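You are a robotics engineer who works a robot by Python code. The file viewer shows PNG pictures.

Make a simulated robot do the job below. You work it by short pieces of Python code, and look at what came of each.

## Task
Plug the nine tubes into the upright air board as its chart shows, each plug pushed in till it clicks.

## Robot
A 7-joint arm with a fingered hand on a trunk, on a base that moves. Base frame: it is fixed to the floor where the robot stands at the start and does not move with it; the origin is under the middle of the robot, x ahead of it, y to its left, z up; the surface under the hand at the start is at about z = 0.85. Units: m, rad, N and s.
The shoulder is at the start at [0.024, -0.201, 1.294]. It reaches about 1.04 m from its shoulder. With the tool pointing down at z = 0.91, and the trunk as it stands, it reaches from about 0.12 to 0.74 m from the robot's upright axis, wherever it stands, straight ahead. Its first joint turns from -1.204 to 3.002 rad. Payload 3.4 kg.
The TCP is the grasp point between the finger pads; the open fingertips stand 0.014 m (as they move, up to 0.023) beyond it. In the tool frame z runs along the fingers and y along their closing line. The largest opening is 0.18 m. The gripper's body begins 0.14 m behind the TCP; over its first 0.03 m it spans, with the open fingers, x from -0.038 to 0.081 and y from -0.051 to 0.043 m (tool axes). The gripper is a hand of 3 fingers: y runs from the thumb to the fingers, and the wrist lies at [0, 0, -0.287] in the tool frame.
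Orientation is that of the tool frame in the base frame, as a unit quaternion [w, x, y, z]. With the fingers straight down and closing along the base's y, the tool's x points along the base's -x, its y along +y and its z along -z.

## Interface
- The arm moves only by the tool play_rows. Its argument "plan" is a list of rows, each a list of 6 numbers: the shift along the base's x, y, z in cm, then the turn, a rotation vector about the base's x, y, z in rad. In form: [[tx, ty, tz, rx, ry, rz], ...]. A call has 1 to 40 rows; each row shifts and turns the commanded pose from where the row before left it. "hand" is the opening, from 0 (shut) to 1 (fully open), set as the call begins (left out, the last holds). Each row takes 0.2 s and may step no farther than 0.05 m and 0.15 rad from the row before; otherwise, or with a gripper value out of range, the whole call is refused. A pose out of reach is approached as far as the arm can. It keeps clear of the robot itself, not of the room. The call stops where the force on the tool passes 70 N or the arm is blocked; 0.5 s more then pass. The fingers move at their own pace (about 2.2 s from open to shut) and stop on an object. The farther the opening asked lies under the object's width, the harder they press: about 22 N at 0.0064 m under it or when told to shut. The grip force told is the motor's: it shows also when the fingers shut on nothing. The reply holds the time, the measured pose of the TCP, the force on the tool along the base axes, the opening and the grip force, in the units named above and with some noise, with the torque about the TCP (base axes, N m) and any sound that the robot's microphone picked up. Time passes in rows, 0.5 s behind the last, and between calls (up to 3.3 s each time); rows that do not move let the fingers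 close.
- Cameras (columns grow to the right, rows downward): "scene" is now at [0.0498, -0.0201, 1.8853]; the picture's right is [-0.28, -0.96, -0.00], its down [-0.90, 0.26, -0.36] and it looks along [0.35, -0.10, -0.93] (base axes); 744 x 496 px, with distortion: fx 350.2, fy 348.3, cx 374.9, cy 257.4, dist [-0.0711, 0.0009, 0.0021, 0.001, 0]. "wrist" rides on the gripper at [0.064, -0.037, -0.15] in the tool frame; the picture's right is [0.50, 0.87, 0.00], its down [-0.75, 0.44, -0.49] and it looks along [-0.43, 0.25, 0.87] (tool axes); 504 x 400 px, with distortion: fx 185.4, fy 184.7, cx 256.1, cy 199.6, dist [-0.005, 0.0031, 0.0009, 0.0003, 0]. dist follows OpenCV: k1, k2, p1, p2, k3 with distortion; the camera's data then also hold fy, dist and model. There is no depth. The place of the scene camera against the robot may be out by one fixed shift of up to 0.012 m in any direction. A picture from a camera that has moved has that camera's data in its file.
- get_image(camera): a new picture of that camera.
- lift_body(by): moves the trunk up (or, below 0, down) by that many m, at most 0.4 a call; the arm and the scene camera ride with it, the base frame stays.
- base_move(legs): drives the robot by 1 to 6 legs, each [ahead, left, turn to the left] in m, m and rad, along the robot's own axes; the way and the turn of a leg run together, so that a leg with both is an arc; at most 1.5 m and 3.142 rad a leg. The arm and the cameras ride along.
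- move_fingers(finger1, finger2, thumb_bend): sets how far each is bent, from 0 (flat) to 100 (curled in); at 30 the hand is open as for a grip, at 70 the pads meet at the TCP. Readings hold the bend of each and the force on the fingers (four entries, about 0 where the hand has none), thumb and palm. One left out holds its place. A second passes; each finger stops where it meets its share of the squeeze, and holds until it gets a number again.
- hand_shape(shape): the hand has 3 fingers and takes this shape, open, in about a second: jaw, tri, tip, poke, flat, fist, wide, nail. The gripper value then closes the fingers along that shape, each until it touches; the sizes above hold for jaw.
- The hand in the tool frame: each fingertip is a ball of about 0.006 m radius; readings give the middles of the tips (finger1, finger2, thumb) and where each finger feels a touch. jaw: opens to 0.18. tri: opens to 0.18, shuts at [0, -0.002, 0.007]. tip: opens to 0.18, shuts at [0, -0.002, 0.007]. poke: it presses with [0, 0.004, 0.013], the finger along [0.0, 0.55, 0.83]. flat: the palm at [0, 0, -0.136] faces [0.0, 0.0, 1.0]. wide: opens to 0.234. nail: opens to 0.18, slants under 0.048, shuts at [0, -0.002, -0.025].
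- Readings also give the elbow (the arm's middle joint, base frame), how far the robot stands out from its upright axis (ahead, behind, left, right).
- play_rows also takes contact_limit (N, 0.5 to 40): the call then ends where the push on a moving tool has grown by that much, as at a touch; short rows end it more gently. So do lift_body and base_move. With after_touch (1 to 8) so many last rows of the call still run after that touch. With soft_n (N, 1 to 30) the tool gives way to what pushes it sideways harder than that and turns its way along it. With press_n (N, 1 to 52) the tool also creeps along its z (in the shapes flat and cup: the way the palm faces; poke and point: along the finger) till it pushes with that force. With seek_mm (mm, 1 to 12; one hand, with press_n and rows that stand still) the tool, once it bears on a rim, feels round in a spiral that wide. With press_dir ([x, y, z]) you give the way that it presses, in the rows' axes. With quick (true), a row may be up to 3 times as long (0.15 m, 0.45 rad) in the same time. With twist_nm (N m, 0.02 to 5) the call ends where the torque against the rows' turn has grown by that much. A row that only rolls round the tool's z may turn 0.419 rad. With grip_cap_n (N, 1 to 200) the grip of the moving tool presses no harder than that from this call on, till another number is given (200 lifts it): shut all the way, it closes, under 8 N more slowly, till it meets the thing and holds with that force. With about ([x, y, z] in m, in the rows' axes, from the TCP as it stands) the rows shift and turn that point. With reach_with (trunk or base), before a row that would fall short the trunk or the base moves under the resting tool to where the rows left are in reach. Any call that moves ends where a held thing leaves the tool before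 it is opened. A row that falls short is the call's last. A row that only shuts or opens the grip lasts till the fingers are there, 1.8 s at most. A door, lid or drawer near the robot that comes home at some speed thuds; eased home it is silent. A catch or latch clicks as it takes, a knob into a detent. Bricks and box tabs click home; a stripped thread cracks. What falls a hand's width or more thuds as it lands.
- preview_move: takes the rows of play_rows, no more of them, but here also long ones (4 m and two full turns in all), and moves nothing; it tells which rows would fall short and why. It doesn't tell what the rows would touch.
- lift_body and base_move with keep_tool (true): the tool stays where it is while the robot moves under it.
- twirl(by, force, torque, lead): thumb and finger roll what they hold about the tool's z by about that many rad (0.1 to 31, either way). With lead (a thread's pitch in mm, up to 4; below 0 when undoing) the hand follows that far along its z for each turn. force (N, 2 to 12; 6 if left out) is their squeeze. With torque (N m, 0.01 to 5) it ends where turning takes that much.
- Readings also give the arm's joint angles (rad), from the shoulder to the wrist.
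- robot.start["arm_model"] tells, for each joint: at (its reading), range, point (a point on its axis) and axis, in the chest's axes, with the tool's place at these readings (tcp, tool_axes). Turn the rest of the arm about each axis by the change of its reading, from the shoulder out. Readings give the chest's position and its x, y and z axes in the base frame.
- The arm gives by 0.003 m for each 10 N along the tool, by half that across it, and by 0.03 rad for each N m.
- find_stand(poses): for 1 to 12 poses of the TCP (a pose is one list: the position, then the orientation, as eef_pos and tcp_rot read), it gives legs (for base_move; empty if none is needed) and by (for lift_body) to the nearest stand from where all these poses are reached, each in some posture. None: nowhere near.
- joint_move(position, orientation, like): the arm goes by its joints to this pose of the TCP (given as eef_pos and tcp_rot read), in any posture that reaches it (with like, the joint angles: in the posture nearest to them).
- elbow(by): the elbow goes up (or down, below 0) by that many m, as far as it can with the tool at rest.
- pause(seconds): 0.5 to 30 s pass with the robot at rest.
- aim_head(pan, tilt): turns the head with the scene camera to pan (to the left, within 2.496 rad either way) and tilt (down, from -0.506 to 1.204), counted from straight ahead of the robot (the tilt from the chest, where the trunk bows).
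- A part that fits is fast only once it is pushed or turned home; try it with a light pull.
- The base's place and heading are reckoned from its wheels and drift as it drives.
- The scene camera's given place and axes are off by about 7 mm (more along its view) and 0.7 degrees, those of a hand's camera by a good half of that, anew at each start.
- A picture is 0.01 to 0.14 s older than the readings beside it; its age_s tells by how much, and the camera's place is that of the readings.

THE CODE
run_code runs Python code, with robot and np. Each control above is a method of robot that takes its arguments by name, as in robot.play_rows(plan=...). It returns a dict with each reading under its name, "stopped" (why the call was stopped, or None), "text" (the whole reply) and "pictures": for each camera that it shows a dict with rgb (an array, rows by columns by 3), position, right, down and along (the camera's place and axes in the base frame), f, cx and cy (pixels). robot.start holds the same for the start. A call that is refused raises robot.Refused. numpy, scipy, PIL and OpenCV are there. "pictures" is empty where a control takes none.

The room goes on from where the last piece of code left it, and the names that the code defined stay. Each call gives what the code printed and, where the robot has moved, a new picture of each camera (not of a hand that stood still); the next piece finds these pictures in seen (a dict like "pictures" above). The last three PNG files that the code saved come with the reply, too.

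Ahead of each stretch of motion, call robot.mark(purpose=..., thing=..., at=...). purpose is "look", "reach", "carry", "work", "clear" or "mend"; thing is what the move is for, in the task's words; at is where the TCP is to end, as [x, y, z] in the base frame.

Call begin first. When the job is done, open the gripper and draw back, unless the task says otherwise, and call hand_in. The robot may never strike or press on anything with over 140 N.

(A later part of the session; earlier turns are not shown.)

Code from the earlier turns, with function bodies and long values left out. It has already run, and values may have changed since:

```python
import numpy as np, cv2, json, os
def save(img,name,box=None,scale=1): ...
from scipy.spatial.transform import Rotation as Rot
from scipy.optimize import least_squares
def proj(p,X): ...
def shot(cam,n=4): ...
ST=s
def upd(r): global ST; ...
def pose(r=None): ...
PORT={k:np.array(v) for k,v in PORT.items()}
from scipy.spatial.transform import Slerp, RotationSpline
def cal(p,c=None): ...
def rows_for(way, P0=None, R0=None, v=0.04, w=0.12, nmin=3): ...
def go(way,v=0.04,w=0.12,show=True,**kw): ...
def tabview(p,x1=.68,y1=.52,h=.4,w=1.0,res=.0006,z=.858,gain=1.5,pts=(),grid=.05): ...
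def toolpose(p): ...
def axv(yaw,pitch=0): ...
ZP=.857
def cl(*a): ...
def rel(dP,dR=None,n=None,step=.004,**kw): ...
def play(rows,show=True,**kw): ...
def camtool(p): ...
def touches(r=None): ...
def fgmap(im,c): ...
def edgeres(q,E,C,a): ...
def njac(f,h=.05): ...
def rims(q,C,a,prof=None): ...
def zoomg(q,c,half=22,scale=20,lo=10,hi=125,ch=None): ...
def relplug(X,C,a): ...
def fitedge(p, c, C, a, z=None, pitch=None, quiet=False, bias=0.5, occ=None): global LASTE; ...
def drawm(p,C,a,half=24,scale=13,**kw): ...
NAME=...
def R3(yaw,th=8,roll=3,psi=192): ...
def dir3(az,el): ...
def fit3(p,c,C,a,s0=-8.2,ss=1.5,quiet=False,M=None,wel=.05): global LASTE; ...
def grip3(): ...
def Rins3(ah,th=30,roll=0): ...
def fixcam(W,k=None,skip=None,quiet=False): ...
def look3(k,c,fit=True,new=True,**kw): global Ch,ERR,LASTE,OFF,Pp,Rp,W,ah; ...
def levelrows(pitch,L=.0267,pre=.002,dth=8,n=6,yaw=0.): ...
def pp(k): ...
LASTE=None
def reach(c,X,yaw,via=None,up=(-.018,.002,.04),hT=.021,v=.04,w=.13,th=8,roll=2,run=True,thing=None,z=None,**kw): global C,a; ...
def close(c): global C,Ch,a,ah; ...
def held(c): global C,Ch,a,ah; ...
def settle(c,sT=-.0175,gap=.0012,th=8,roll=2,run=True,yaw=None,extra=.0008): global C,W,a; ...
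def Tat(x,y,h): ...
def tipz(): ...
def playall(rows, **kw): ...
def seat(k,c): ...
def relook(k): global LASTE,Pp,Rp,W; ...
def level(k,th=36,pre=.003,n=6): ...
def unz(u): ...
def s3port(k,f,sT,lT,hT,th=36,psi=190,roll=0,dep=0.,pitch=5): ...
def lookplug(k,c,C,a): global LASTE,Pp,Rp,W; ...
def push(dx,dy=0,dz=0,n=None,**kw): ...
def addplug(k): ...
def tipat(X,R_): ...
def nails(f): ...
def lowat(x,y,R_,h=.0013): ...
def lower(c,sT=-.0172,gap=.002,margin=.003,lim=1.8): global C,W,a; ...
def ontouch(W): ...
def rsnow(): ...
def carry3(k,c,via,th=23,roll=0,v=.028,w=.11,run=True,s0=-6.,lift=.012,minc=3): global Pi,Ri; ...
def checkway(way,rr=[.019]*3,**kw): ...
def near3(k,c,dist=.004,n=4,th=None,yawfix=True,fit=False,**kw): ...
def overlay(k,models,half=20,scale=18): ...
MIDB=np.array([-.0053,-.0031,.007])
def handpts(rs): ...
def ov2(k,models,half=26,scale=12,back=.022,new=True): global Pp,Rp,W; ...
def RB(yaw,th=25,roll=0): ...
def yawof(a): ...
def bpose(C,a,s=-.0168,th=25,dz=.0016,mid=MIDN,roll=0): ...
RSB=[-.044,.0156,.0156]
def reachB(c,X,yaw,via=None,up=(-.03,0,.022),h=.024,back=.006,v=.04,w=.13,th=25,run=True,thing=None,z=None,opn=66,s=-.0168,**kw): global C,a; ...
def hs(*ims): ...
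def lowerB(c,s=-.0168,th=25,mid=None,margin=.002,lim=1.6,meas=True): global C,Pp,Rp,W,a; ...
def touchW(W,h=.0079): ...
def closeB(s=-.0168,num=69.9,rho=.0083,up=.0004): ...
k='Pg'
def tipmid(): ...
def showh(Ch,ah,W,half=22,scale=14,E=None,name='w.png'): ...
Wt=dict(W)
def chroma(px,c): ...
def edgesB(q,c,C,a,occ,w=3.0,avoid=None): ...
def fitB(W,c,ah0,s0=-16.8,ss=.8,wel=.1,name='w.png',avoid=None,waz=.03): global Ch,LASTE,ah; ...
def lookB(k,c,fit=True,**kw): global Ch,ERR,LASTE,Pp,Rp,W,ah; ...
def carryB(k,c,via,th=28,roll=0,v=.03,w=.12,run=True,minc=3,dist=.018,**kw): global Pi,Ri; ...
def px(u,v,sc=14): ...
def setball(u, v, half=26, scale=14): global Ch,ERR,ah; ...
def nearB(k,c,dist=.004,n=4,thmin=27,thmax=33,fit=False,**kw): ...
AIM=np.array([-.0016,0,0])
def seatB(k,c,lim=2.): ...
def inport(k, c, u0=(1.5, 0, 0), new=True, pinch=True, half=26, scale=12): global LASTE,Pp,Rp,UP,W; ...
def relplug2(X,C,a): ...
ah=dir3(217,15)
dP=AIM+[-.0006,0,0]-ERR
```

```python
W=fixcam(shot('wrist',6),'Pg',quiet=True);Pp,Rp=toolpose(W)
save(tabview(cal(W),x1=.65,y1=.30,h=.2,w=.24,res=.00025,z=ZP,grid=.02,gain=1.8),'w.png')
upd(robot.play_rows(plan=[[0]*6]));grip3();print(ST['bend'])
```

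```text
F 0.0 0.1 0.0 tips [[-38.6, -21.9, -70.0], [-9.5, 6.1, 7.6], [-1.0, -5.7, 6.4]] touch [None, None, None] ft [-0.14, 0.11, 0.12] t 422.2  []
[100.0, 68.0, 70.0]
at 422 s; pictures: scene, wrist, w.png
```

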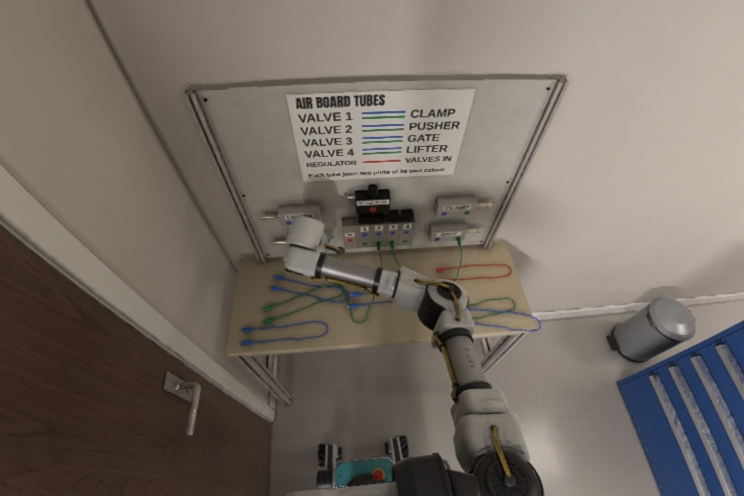

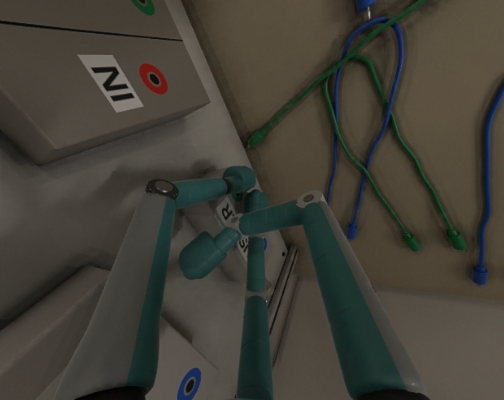

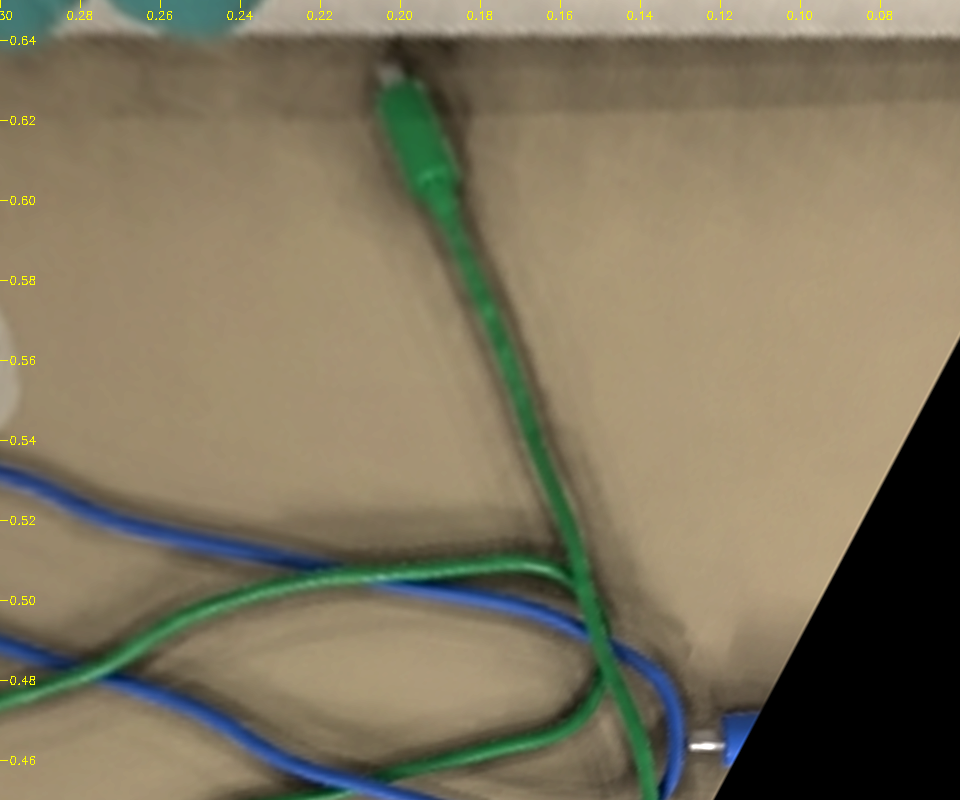

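```python
C,a=fitedge(W,'g',np.array([.615,.196,ZP]),axv(21))
for th in (25,30,33,36,40):
    Pt,Rt=bpose(C,a,s=-.0168,th=th);Ph,_=bpose(C,a,s=-.03,th=th,dz=.016)
    print(th,cl(Pt,Rt,RSB),'| hover',cl(Ph,Rt,RSB), robot.preview_move(plan=rows_for([(Pt,Rt)]))['text'][:60])
```

```text
edgefit [613.37 194.93  21.67  -0.1 ] z 857.0 pitch 0 rms 0.29 n 54
25 valves -11.0 #58 | hover valves -12.3 #57 every row is in reach
fingertips at the last pose, as now be
30 valves -9.6 #58 | hover valves -8.6 #55 every row is in reach
fingertips at the last pose, as now be
33 valves -4.8 #58 | hover valves -6.8 #55 every row is in reach
fingertips at the last pose, as now be
36 valves -0.3 #57 | hover valves -3.4 #55 every row is in reach
fingertips at the last pose, as now be
40 valves 4.3 #57 | hover valves 1.8 #55 every row is in reach
fingertips at the last pose, as now be
at 422 s; pictures: scene, wrist
```

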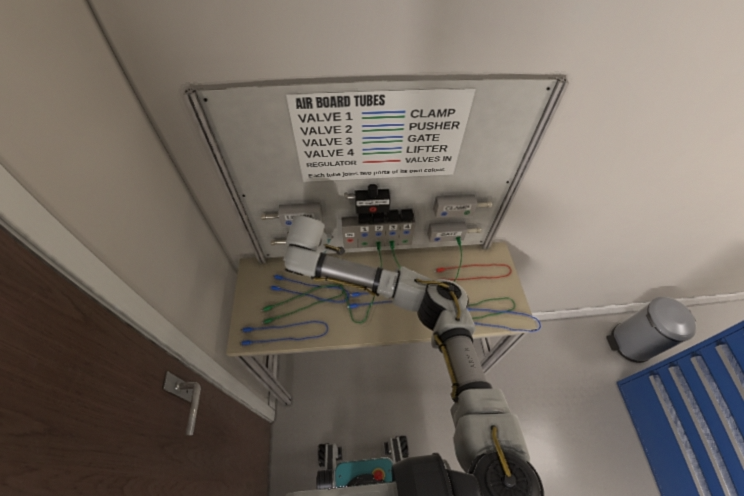

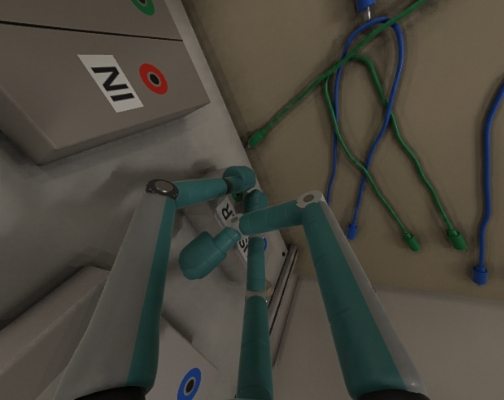

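```python
qt=camtool(Wt);M=np.array([-.004,-.0022,.0085])
ims=[]
for az in (200,210):
    im,fz=zoomg(qt,proj(qt,M+.012*dir3(205,30)),24,12,5,140)
    for el,col in ((20,(255,0,255)),(33,(255,255,0)),(46,(0,255,255))):
        aa=dir3(az,el);Cc=M+.0168*aa
        for rg in rims(qt,Cc,aa,[(12.,6.2),(19.5,2.8)]):
            for p_ in fz(rg): cv2.circle(im,(int(round(p_[0])),int(round(p_[1]))),1,col,-1)
    ims.append(im)
save(np.hstack(ims),'w.png')
for th in (42,45,48,52):
  for dy in (0,-10):
    aa=axv(yawof(a)+dy);Cc=C-.0168*a+.0168*aa
    Pt,Rt=bpose(Cc,aa,s=-.0168,th=th);Ph,_=bpose(Cc,aa,s=-.03,th=th,dz=.016)
    print(th,dy,cl(Pt,Rt,RSB),'| hover',cl(Ph,Rt,RSB), robot.preview_move(plan=rows_for([(Pt,Rt)]))['text'][:22])
```

```text
42 0 valves 7.0 #57 | hover valves 4.4 #55 every row is in reach

42 -10 valves 13.9 #55 | hover valves 14.5 #55 every row is in reach

45 0 valves 11.2 #57 | hover valves 8.4 #55 every row is in reach

45 -10 valves 17.4 #55 | hover valves 18.7 #55 every row is in reach

48 0 valves 15.7 #57 | hover valves 12.4 #55 every row is in reach

48 -10 valves 21.1 #55 | hover valves 22.8 #55 every row is in reach

52 0 valves 20.5 #55 | hover valves 17.8 #55 every row is in reach

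52 -10 valves 26.4 #55 | hover valves 28.3 #55 every row is in reach
at 422 s; pictures: scene, wrist, w.png
```

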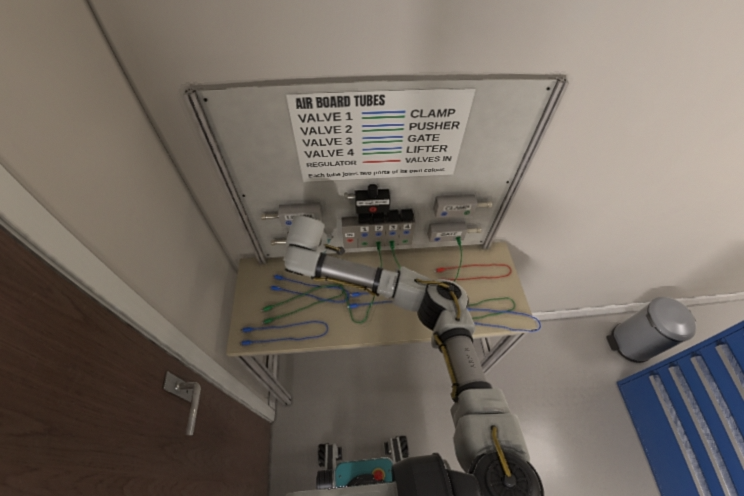

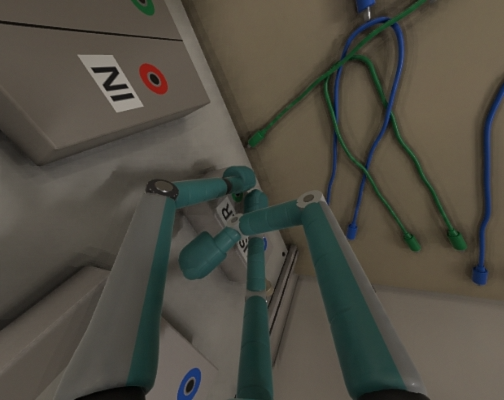

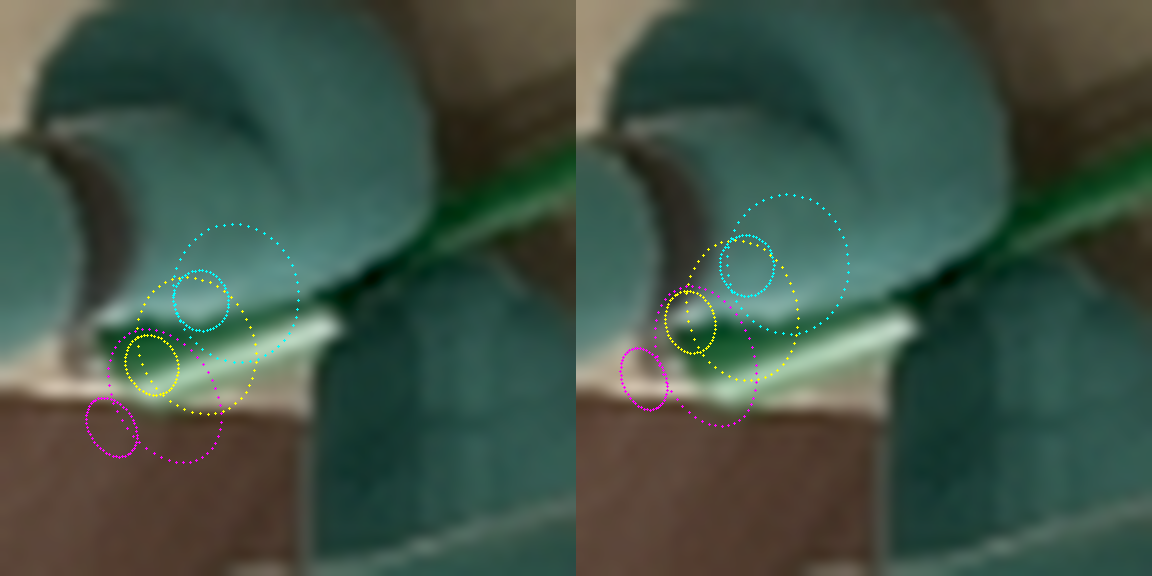

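```python
PSI=203;MIDC=np.array([-.003,-.0036,.008]);OPN=dict(finger2=67,thumb_bend=65.3);NECK=dict(finger2=70.3,thumb_bend=68.8)
RSO=[-.044,.0135,.0176]
def npose(C,a,s=-.0168,th=25,dz=.001,roll=0):
    R=R3(yawof(a),th,roll,PSI);return C+s*a+[0,0,dz]-R@MIDC,R
for th in (33,35,37):
    Pt,Rt=npose(C,a,th=th);Ph,_=npose(C,a,s=-.028,th=th,dz=.013);print(th,cl(Pt,Rt,RSO),'| hover',cl(Ph,Rt,RSO))
P,R=pose();Pt,Rt=npose(C,a,s=-.028,th=37,dz=.013);sl=Slerp([0,1],Rot.from_matrix([R,Rt]))
way=[(P+[-.028,-.004,-.012],sl(.3).as_matrix()),(Pt+[-.035,-.004,.022],sl(.95).as_matrix()),(Pt,Rt)]
ok=checkway(way,RSO)
```

```text
33 valves -0.2 #58 | hover valves -0.9 #55
35 valves 2.9 #57 | hover valves 1.2 #55
37 valves 5.3 #57 | hover valves 3.5 #55
  way: 6 rows, least clearance valves 3.5 #55 at row 5 | every row is in reach
at 422 s; pictures: scene, wrist
```

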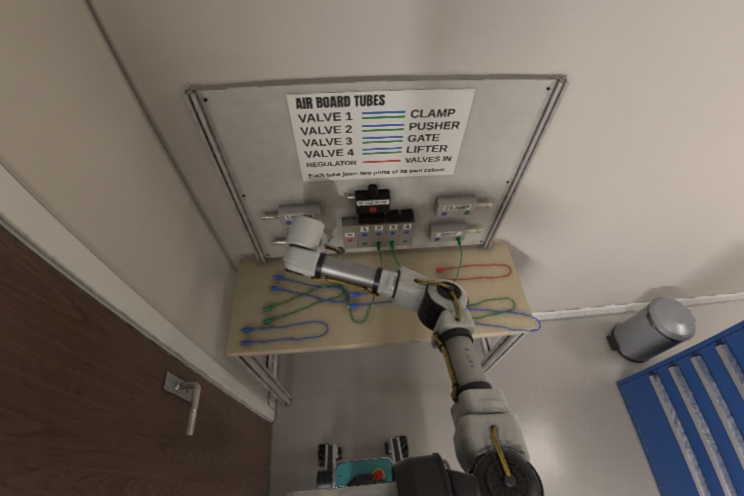

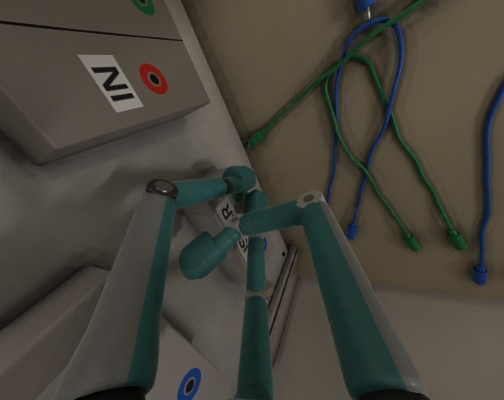

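```python
P,R=pose();Pt,Rt=npose(C,a,s=-.036,th=38,dz=.013);sl=Slerp([0,1],Rot.from_matrix([R,Rt]))
way=[(P+[-.028,-.004,-.012],sl(.3).as_matrix()),(Pt+[-.03,-.003,.022],sl(.95).as_matrix()),(Pt,Rt)]
ok=checkway(way,RSO,v=.03)
if ok>4:
    robot.mark(purpose='mend',thing='green tube plug that fell',at=(Pt+[.018,.007,-.012]).round(3).tolist())
    upd(robot.move_fingers(**OPN))
    go(way,v=.03,show=False);grip3()
    W=shot('wrist',6);Pp,Rp=toolpose(W)
    save(hs(drawm(W,C,a,24,13),tabview(cal(W),x1=C[0]+.025,y1=C[1]+.035,h=.0624,w=.08,res=.0001,z=ZP,grid=.01,gain=2)),'w.png')
```

```text
way: 7 rows, least clearance valves 10.5 #55 at row 6 | every row is in reach
  F 0.0 0.1 0.1 tips [[-38.6, -21.9, -70.0], [-10.9, 6.8, 7.0], [-0.4, -18.5, 7.4]] touch [None, None, None] ft [1.3, -0.4, 0.3] t 425.1  []
at 425 s; pictures: scene, wrist, w.png
```

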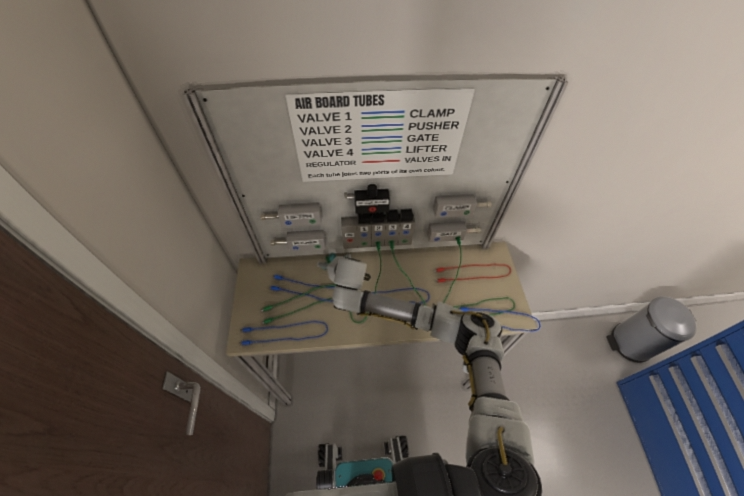

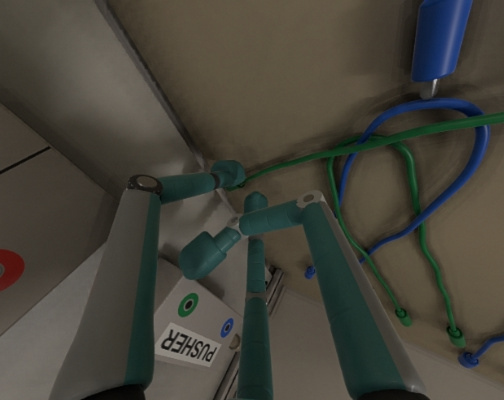

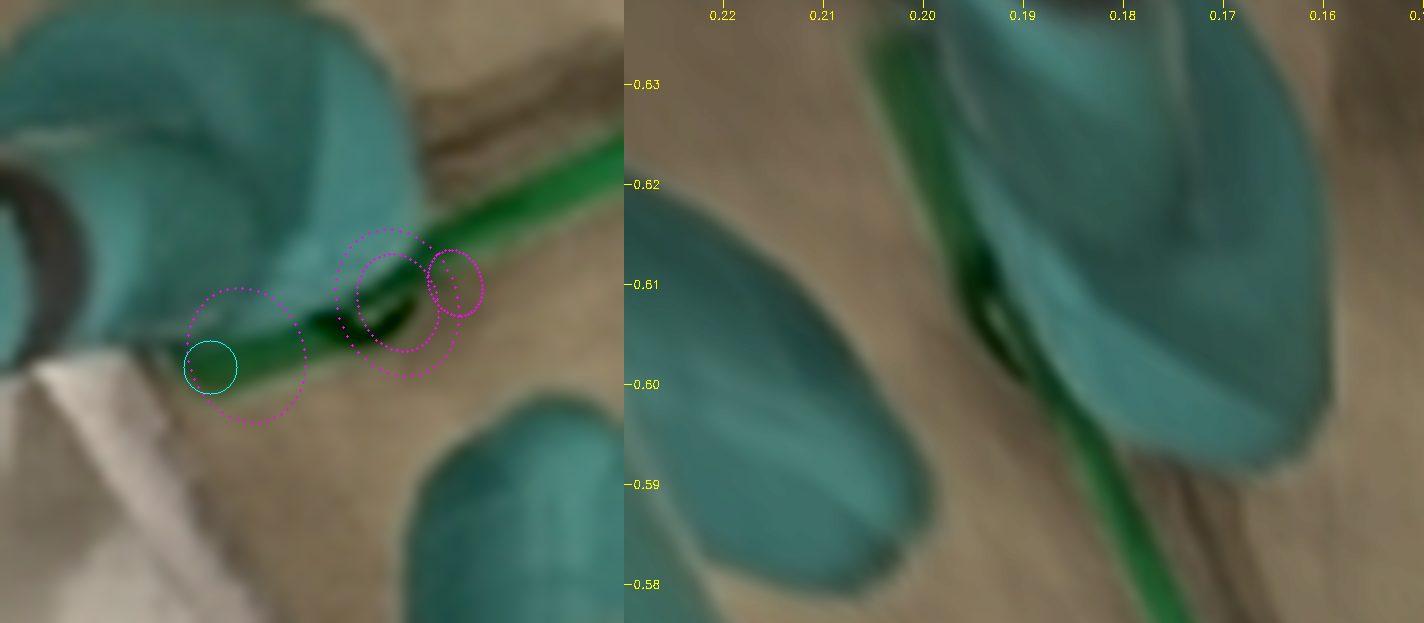

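```python
def fitlie(W,c,C,a,z=None,wy=.15,wp=.05):
    global LASTE
    q=cal(W);z=z or ZP;occ=~fgmap(q['rgb'],c)[1];u=np.r_[C[:2]*1e3,yawof(a)];u0=u.copy()
    def un(u): return np.array([u[0]/1e3,u[1]/1e3,z]),axv(u[2])
    for it in range(3):
        E=edgesB(q,c,*un(u),occ,w=4.5 if it==0 else 2.5)
        if len(E)<4: print('few edges');break
        f=lambda u:np.r_[edgeres(q,E,*un(u)),(u-u0)*[wp,wp,wy]]
        o=least_squares(f,u,loss='soft_l1',f_scale=.5,jac=njac(f));u=o.x
    LASTE=E;print('lying',u.round(1),'n',len(E),'rms %.2f'%(np.sqrt(np.mean(edgeres(q,E,*un(u))**2)) if len(E) else 0));return un(u)
def showlie(W,C,a): save(hs(drawm(W,C,a,24,13),tabview(cal(W),x1=C[0]+.031,y1=C[1]+.04,h=.0624,w=.08,res=.0001,z=ZP,grid=.01,gain=2)),'w.png')
def lowerN(c,th=25,s=-.0172,margin=.0032,lim=1.6,slow=False):
    global W,C,a,Pp,Rp
    Pt,Rt=npose(C,a,s=s,th=th,dz=margin)
    dP=Pt-Pp;dR=Rot.from_matrix(Rt@Rp.T).as_rotvec()
    print('  move',(dP*1e3).round(1),np.rad2deg(dR).round(1),cl(Pt,Rt,RSO))
    rows=rel(dP*[.6,.6,.2],dR*.6,n=1)+rel(dP*[.4,.4,.3],dR*.4,n=1)+rel(dP*[0,0,.3],n=1)+rel(dP*[0,0,.2],n=1)
    if slow: play(rows+rel([0,0,-.0084],n=12),contact_limit=lim,show=False,grip_cap_n=6)
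    else:
        play(rows,show=False,grip_cap_n=6);play(rel([0,0,-.0084],n=12),contact_limit=lim,show=False)
    grip3();tipz()
    W=touchW(shot('wrist',6),.0078);Pp,Rp=toolpose(W);C,a=fitlie(W,c,C,a);f=np.array(ST['fingertips'])
    print('  tips rel plug',relplug(Pp+f[1:]@Rp.T,C,a).tolist(),'closed mid',relplug(Pp+Rp@MIDC,C,a).tolist());showlie(W,C,a)
C,a=fitlie(W,'g',C+[.002,-.002,0],a,wy=.5)
lowerN('g',th=38,slow=True,lim=1.8)
```

```text
lying [615.5 191.6  21.6] n 30 rms 0.19
  move [19.8  5.8 -9.4] [ 0.3 -0.2  0.3] valves 3.9 #57
  F 0.0 1.0 1.9 tips [[-38.6, -21.9, -70.0], [-11.0, 7.3, 8.0], [0.2, -17.6, 7.1]] touch [None, [-9.1, 9.9, 14.9], [3.4, -18.7, 15.1]] ft [-1.0, -0.3, 3.6] t 429.3 stopped in row 16: the force on the tool changed by as much as was asked; the commanded pose now lies on the row's line, as far along as the tool got []
  tip heights (eef) [91.2  7.   7.5]
  touch z corr 0.6
lying [614.9 193.5  19.5] n 31 rms 0.32
  tips rel plug [[-14.2, 12.6, 1.1], [-14.1, -14.7, 1.5]] closed mid [-16.1, -0.6, -0.8]
at 429 s; pictures: scene, wrist, w.png
```

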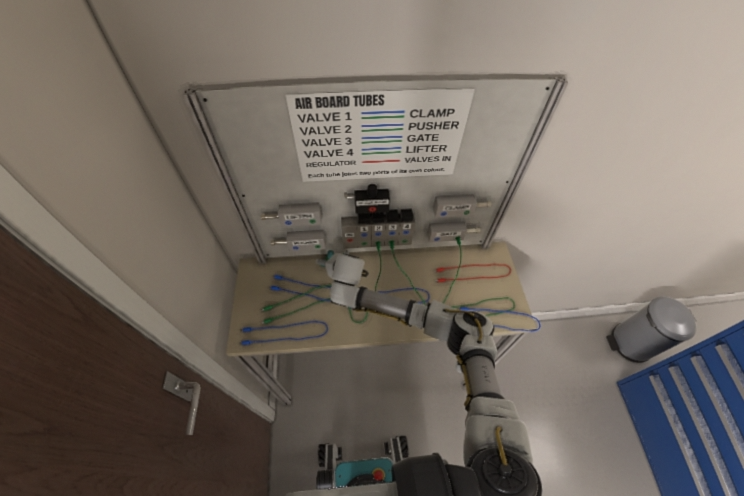

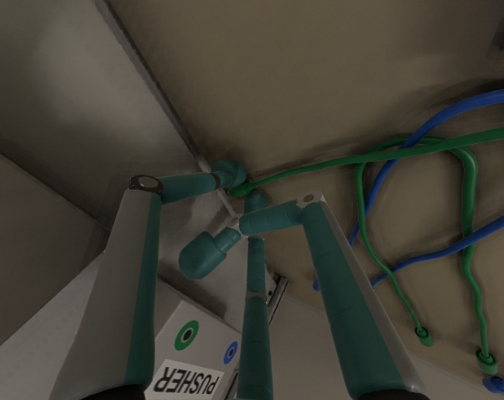

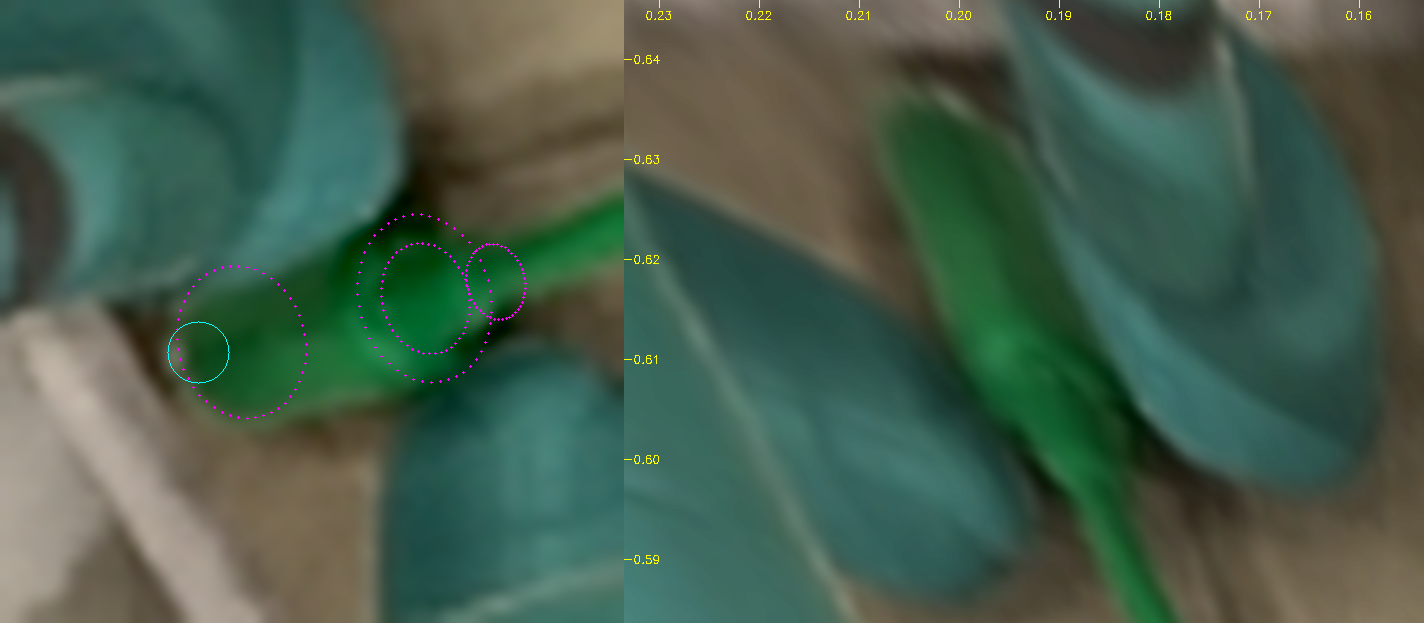

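```python
play(rel([0,0.0004,.0025],n=1),show=False,grip_cap_n=6)
upd(robot.move_fingers(**NECK));grip3();tipz();print(ST['bend'])
def delta():
    f=np.array(ST['fingertips']);t=touches()
    if t[1] is None or t[2] is None: return
    n=np.array([0,0,1.])-ah[2]*ah;n/=np.linalg.norm(n);v=(t[1]+t[2]-f[1]-f[2])/2*1e3
    print('  contact offset: forward %.1f down %.1f | tips apart %.1f touches apart %.1f'%(v@ah,v@n,np.linalg.norm(f[1]-f[2])*1e3,np.linalg.norm(t[1]-t[2])*1e3))
W=shot('wrist',6);fitB(W,'g',dir3(203,38),s0=-16.5,ss=.6,wel=.3);delta()
```

```text
F 0.1 4.0 0.9 tips [[-38.6, -21.9, -70.0], [-7.0, 4.7, 7.7], [-0.2, -11.6, 6.7]] touch [None, [-5.1, 3.9, 12.9], [-2.8, -7.8, 7.9]] ft [0.11, 0.2, 2.16] t 431.6  []
  tip heights (eef) [92.6  7.   7.9]
[100.0, 69.0, 67.0]
inhand az 213.5 el 36.7 pinch at [-16.5   0.5   0.2] ball [-27.  -17.8  31.5] n 19 rms 0.41
  contact offset: forward 1.5 down 2.9 | tips apart 17.7 touches apart 12.9
at 432 s; pictures: scene, wrist, w.png
```

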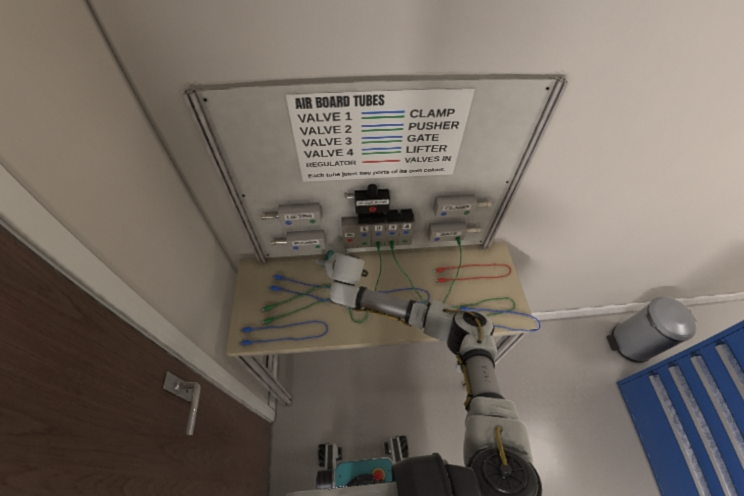

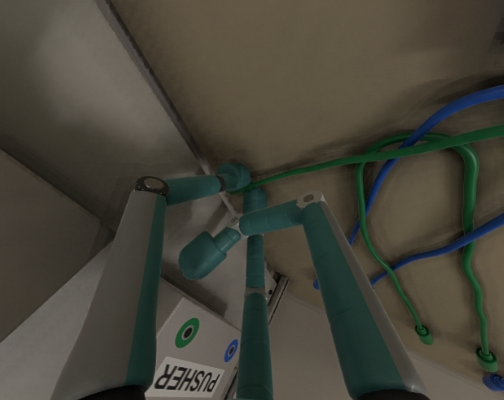

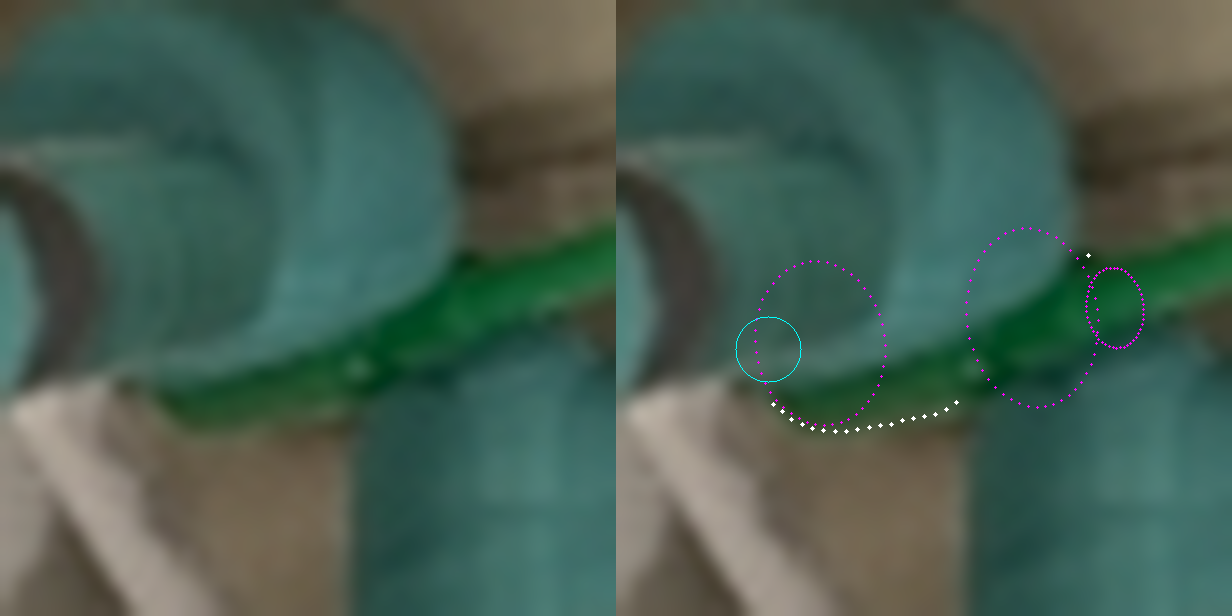

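```python
play(rel([0,0,.0009],n=1)+[[0]*6]*3,show=False);grip3();tipz();print(ST['bend'])
W=shot('wrist',6);fitB(W,'g',dir3(205,38),s0=-16.5,ss=.6,wel=.3);delta()
```

```text
F 0.1 3.8 2.0 tips [[-38.6, -21.9, -70.0], [-5.8, 2.3, 7.1], [0.7, -12.8, 6.6]] touch [None, [-4.4, 1.9, 12.0], [-2.8, -8.8, 8.5]] ft [-0.43, 0.22, 2.76] t 433.2  []
  tip heights (eef) [92.5  7.3  7.7]
[100.0, 70.0, 67.0]
inhand az 211.2 el 37.2 pinch at [-16.8   0.4   0.1] ball [-27.3 -18.4  31.7] n 17 rms 0.43
  contact offset: forward 2.0 down 2.7 | tips apart 16.4 touches apart 11.4
at 433 s; pictures: scene, wrist, w.png
```

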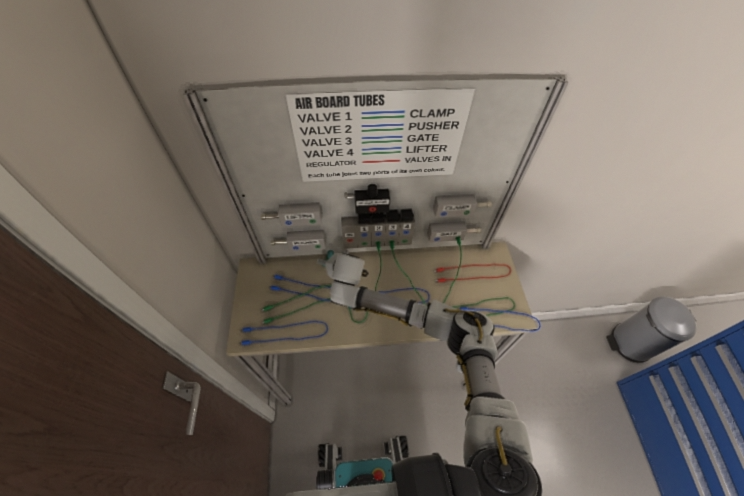

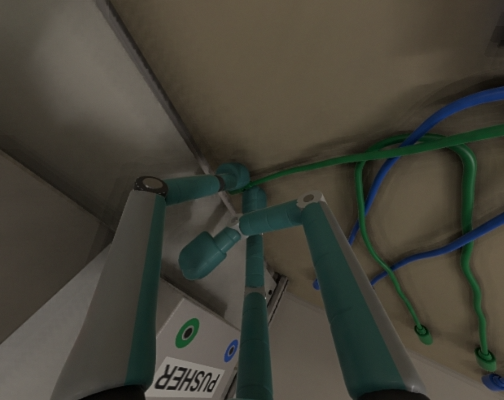

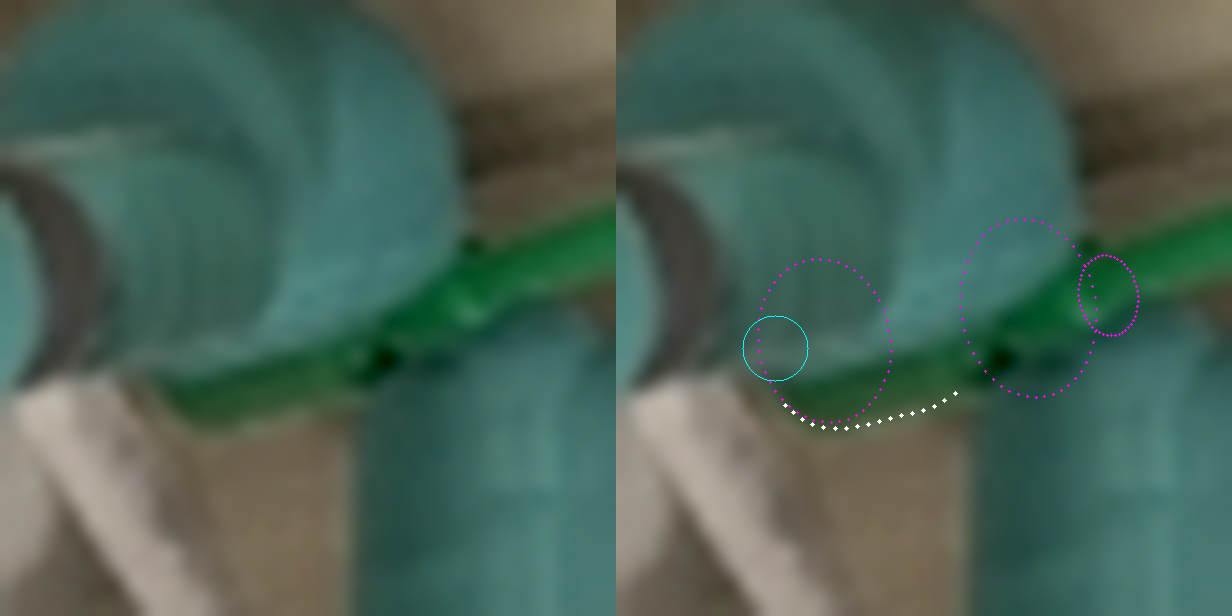

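```python
robot.mark(purpose='carry',thing='plug to port '+NAME[k],at=(PORT[k]-[.05,0,0]).round(3).tolist())
playall(rel([-.001,0,.0025],n=2)+rel([-.005,-.001,.003],n=2)+rel([-.024,-.002,.006],n=3));grip3();print(ST['bend'])
W=shot('wrist',6);fitB(W,'g',dir3(205,38),s0=-16.5,ss=.6,wel=.1);delta()
```

```text
F 0.0 0.1 0.0 tips [[-38.6, -21.9, -70.0], [-0.9, 3.1, 5.9], [0.3, -12.0, 8.2]] touch [None, None, None] ft [0.4, 0.6, -0.2] t 435.2  []
[100.0, 71.0, 68.0]
Traceback (most recent call last):
  File "code278", line 3, in <module>
    W=shot('wrist',6);fitB(W,'g',dir3(205,38),s0=-16.5,ss=.6,wel=.1);delta()
                      ~~~~^^^^^^^^^^^^^^^^^^^^^^^^^^^^^^^^^^^^^^^^^^
  File "code240", line 31, in fitB
    u0=np.r_[(M-s0/1e3*ah0)*1e3,yawof(ah0)%360,np.rad2deg(np.arcsin(ah0[2])),0.];u=u0.copy()
              ~^~~~~~~~~~~
TypeError: unsupported operand type(s) for -: 'NoneType' and 'float'
at 436 s; pictures: scene, wrist
```

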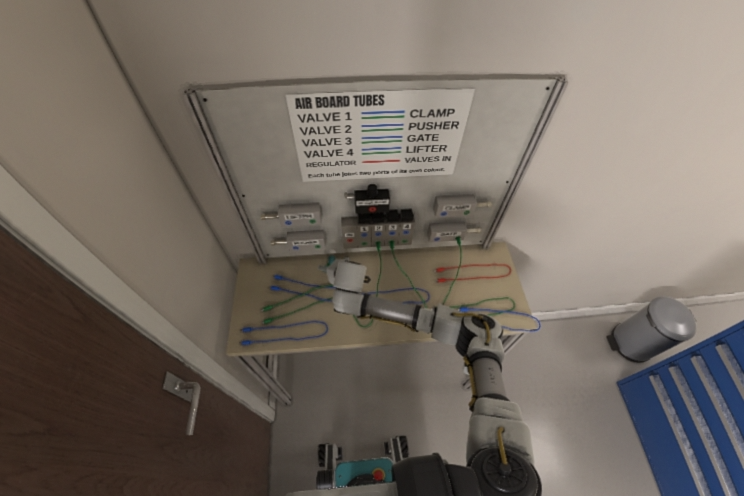

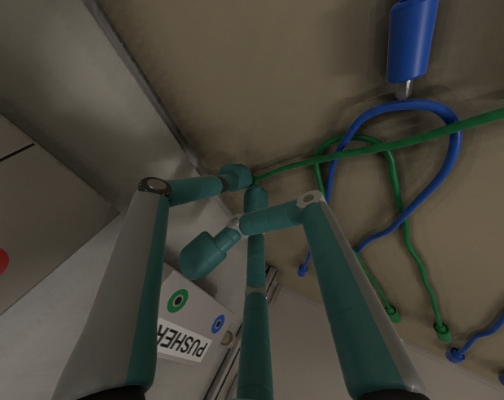

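```python
upd(robot.pause(seconds=.5));grip3();print(ST['bend']);tipz()
W=shot('wrist',6);Pp,Rp=toolpose(W);showlie(W,C,a)
S=shot('scene',6);save(tabview(cal(S),x1=.68,y1=.30,h=.2,w=.24,res=.0003,grid=.02,gain=1.6),'s.png')
```

```text
F 0.0 0.0 0.1 tips [[-38.6, -21.9, -70.0], [-4.3, 2.4, 7.3], [0.1, -10.9, 6.6]] touch [None, None, None] ft [0.26, 0.07, 0.07] t 436.4  []
[100.0, 70.0, 68.0]
  tip heights (eef) [103.   16.8  18. ]
at 436 s; pictures: scene, wrist, w.png, s.png
```

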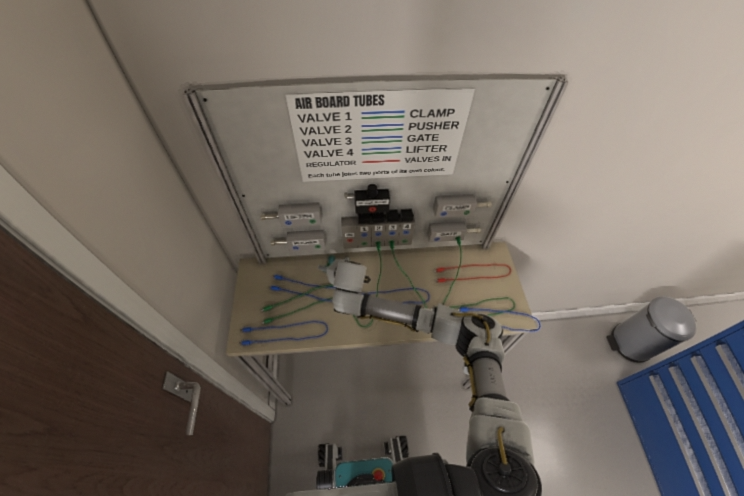

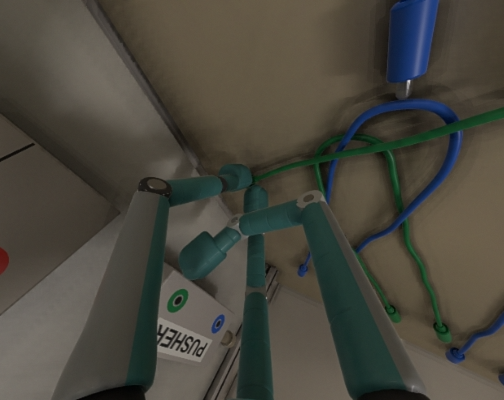

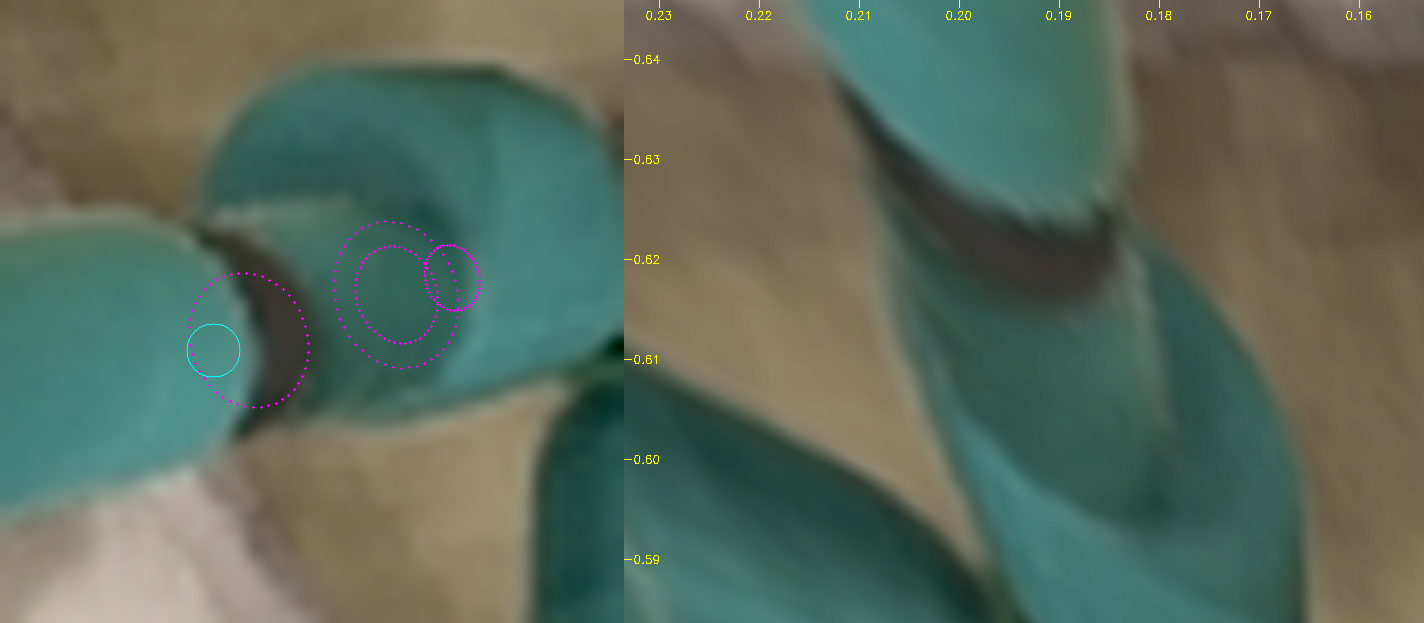

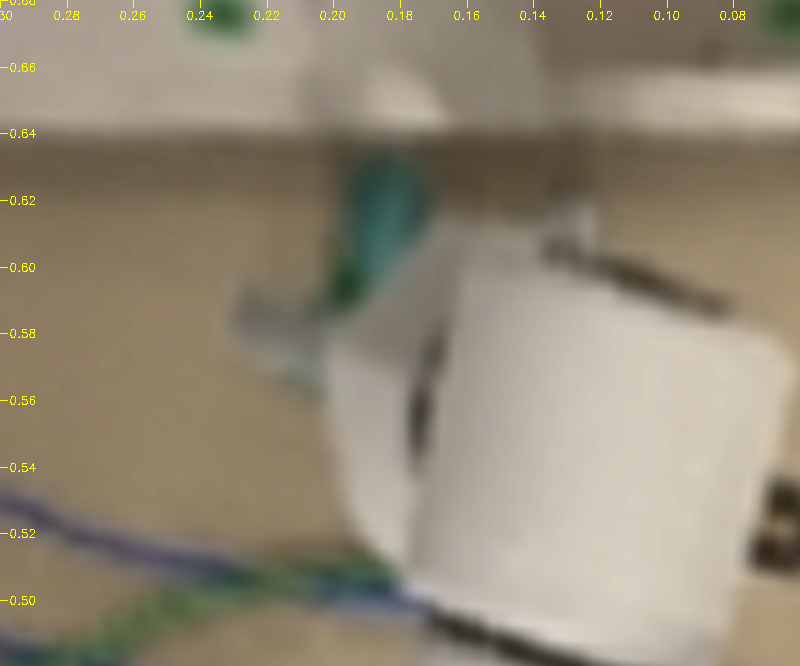

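```python
robot.mark(purpose='mend',thing='green tube plug',at=[.585,.19,.865])
upd(robot.move_fingers(finger2=64.8,thumb_bend=64.8));grip3()
W=shot('wrist',6);Pp,Rp=toolpose(W);C=np.array([.595,.19,ZP]);showlie(W,C,a)
```

```text
F 0.1 0.0 0.0 tips [[-38.6, -21.9, -70.0], [-17.3, 10.2, 6.9], [0.3, -19.6, 6.6]] touch [None, None, None] ft [-0.37, -0.07, -0.02] t 437.8  []
at 438 s; pictures: scene, wrist, w.png
```

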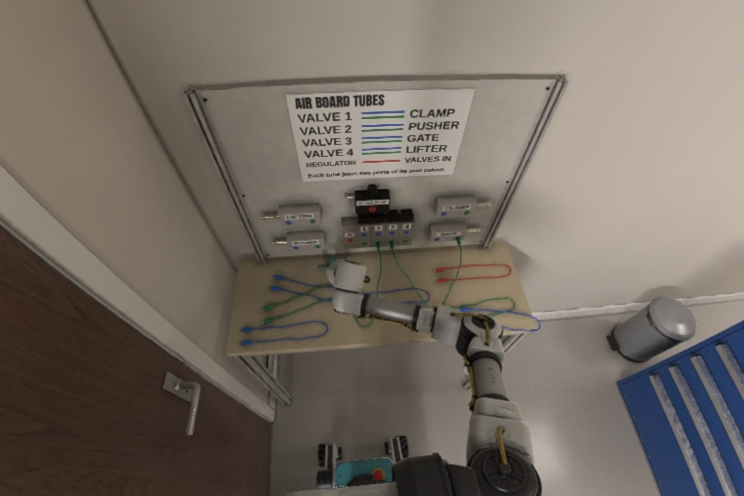

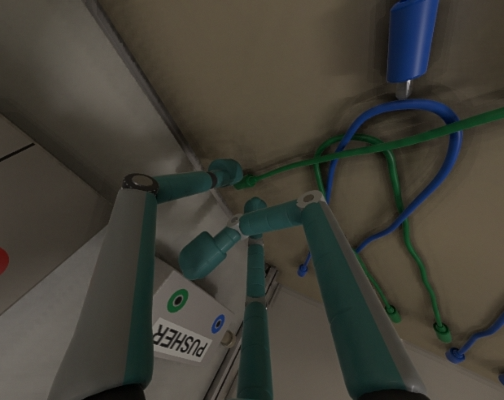

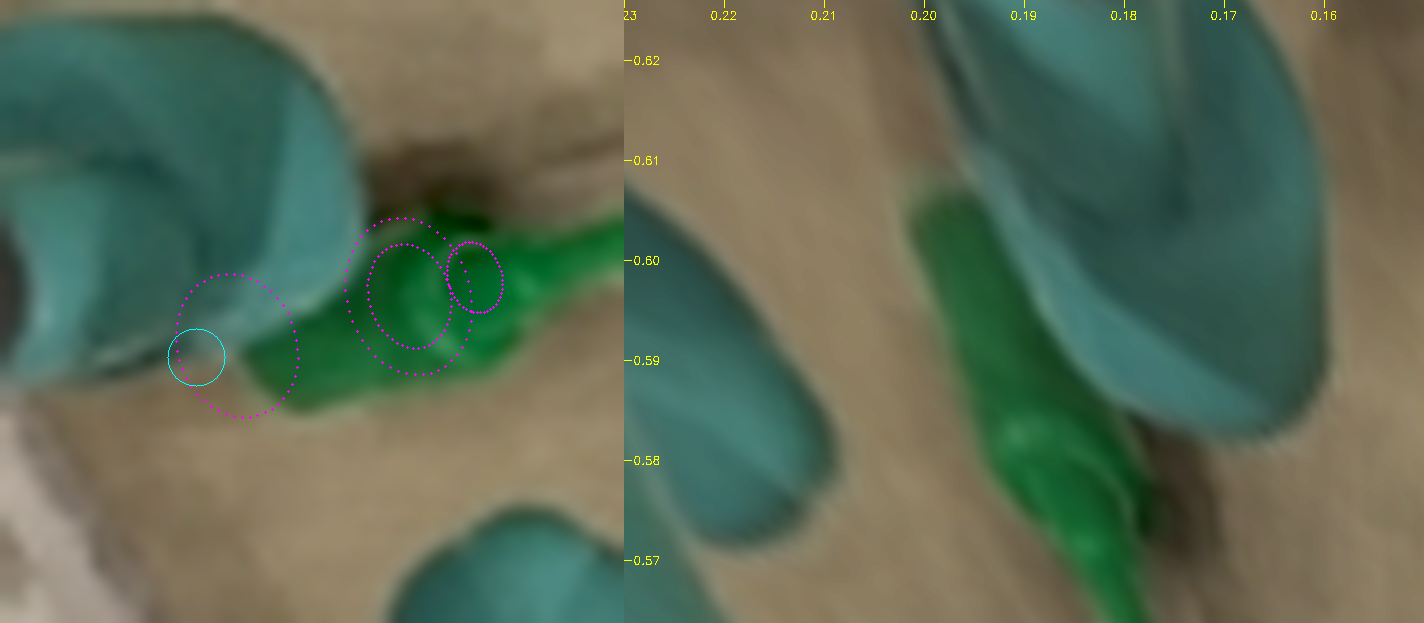

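```python
C,a=fitlie(W,'g',np.array([.587,.188,ZP]),axv(17),wy=.05)
for th in (28,30,32,34,36):
  for psi in (205,210):
    R=R3(yawof(a),th,0,psi);Pt=C-.0065*a+[0,0,.001]-R@MIDB;print(th,psi,cl(Pt,R,[-.044,.0195,.0195]),'| lifted',cl(Pt+[-.004,0,.008],R,[-.044,.012,.012]))
```

```text
lying [587.9 188.3  17.5] n 48 rms 0.36
28 205 valves 6.6 #57 | lifted valves 7.2 #55
28 210 valves 2.8 #57 | lifted valves 3.4 #55
30 205 valves 9.5 #57 | lifted valves 9.6 #55
30 210 valves 5.7 #57 | lifted valves 5.7 #55
32 205 valves 12.5 #57 | lifted valves 12.1 #55
32 210 valves 8.6 #57 | lifted valves 8.2 #55
34 205 valves 15.4 #55 | lifted valves 14.7 #55
34 210 valves 11.4 #55 | lifted valves 10.7 #55
36 205 valves 17.7 #55 | lifted valves 17.2 #55
36 210 valves 13.5 #55 | lifted valves 13.3 #55
at 438 s; pictures: none, as the robot has not moved
```

```python
PSI=207;MIDC=np.array([-.0049,-.0036,.008]);RSO=[-.044,.0195,.0195]
def lowerN(c,th=25,s=-.0075,margin=.0036,lim=1.6,slow=False):
    global W,C,a,Pp,Rp
    Pt,Rt=npose(C,a,s=s,th=th,dz=margin)
    dP=Pt-Pp;dR=Rot.from_matrix(Rt@Rp.T).as_rotvec()
    print('  move',(dP*1e3).round(1),np.rad2deg(dR).round(1),cl(Pt,Rt,RSO))
    rows=rel(dP*[.4,.4,.1],dR*.4,n=1)+rel(dP*[.45,.45,.25],dR*.45,n=1)+rel(dP*[.15,.15,.4],dR*.15,n=1)+rel(dP*[0,0,.25],n=1)
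    if slow: play(rows+rel([0,0,-.0096],n=12),contact_limit=lim,show=False,grip_cap_n=40)
    else:
        play(rows,show=False,grip_cap_n=40);play(rel([0,0,-.0096],n=12),contact_limit=lim,show=False)
    grip3();tipz()
    W=touchW(shot('wrist',6),.0076);Pp,Rp=toolpose(W);C,a=fitlie(W,c,C,a);f=np.array(ST['fingertips'])
    print('  tips rel plug',relplug(Pp+f[1:]@Rp.T,C,a).tolist(),'closed mid',relplug(Pp+Rp@MIDC,C,a).tolist());showlie(W,C,a)
lowerN('g',th=30,margin=.002)
```

```text
move [ 9.3  2.5 -7.8] [-4.6  6.6 -1.1] valves 8.3 #57
  F 0.1 0.0 2.6 tips [[-38.6, -21.9, -70.0], [-17.3, 10.2, 6.9], [-0.7, -19.6, 7.7]] touch [None, None, [3.6, -22.2, 15.2]] ft [-0.9, -0.8, 2.8] t 441.2 stopped in row 8: the force on the tool changed by as much as was asked; the commanded pose now lies on the row's line, as far along as the tool got []
  tip heights (eef) [92.4  9.   7.8]
  touch z corr 0.9
lying [588.5 190.1  20.1] n 54 rms 0.41
  tips rel plug [[-3.0, 19.1, 2.1], [-5.3, -15.0, 0.9]] closed mid [-7.5, 1.3, -1.2]
at 441 s; pictures: scene, wrist, w.png
```

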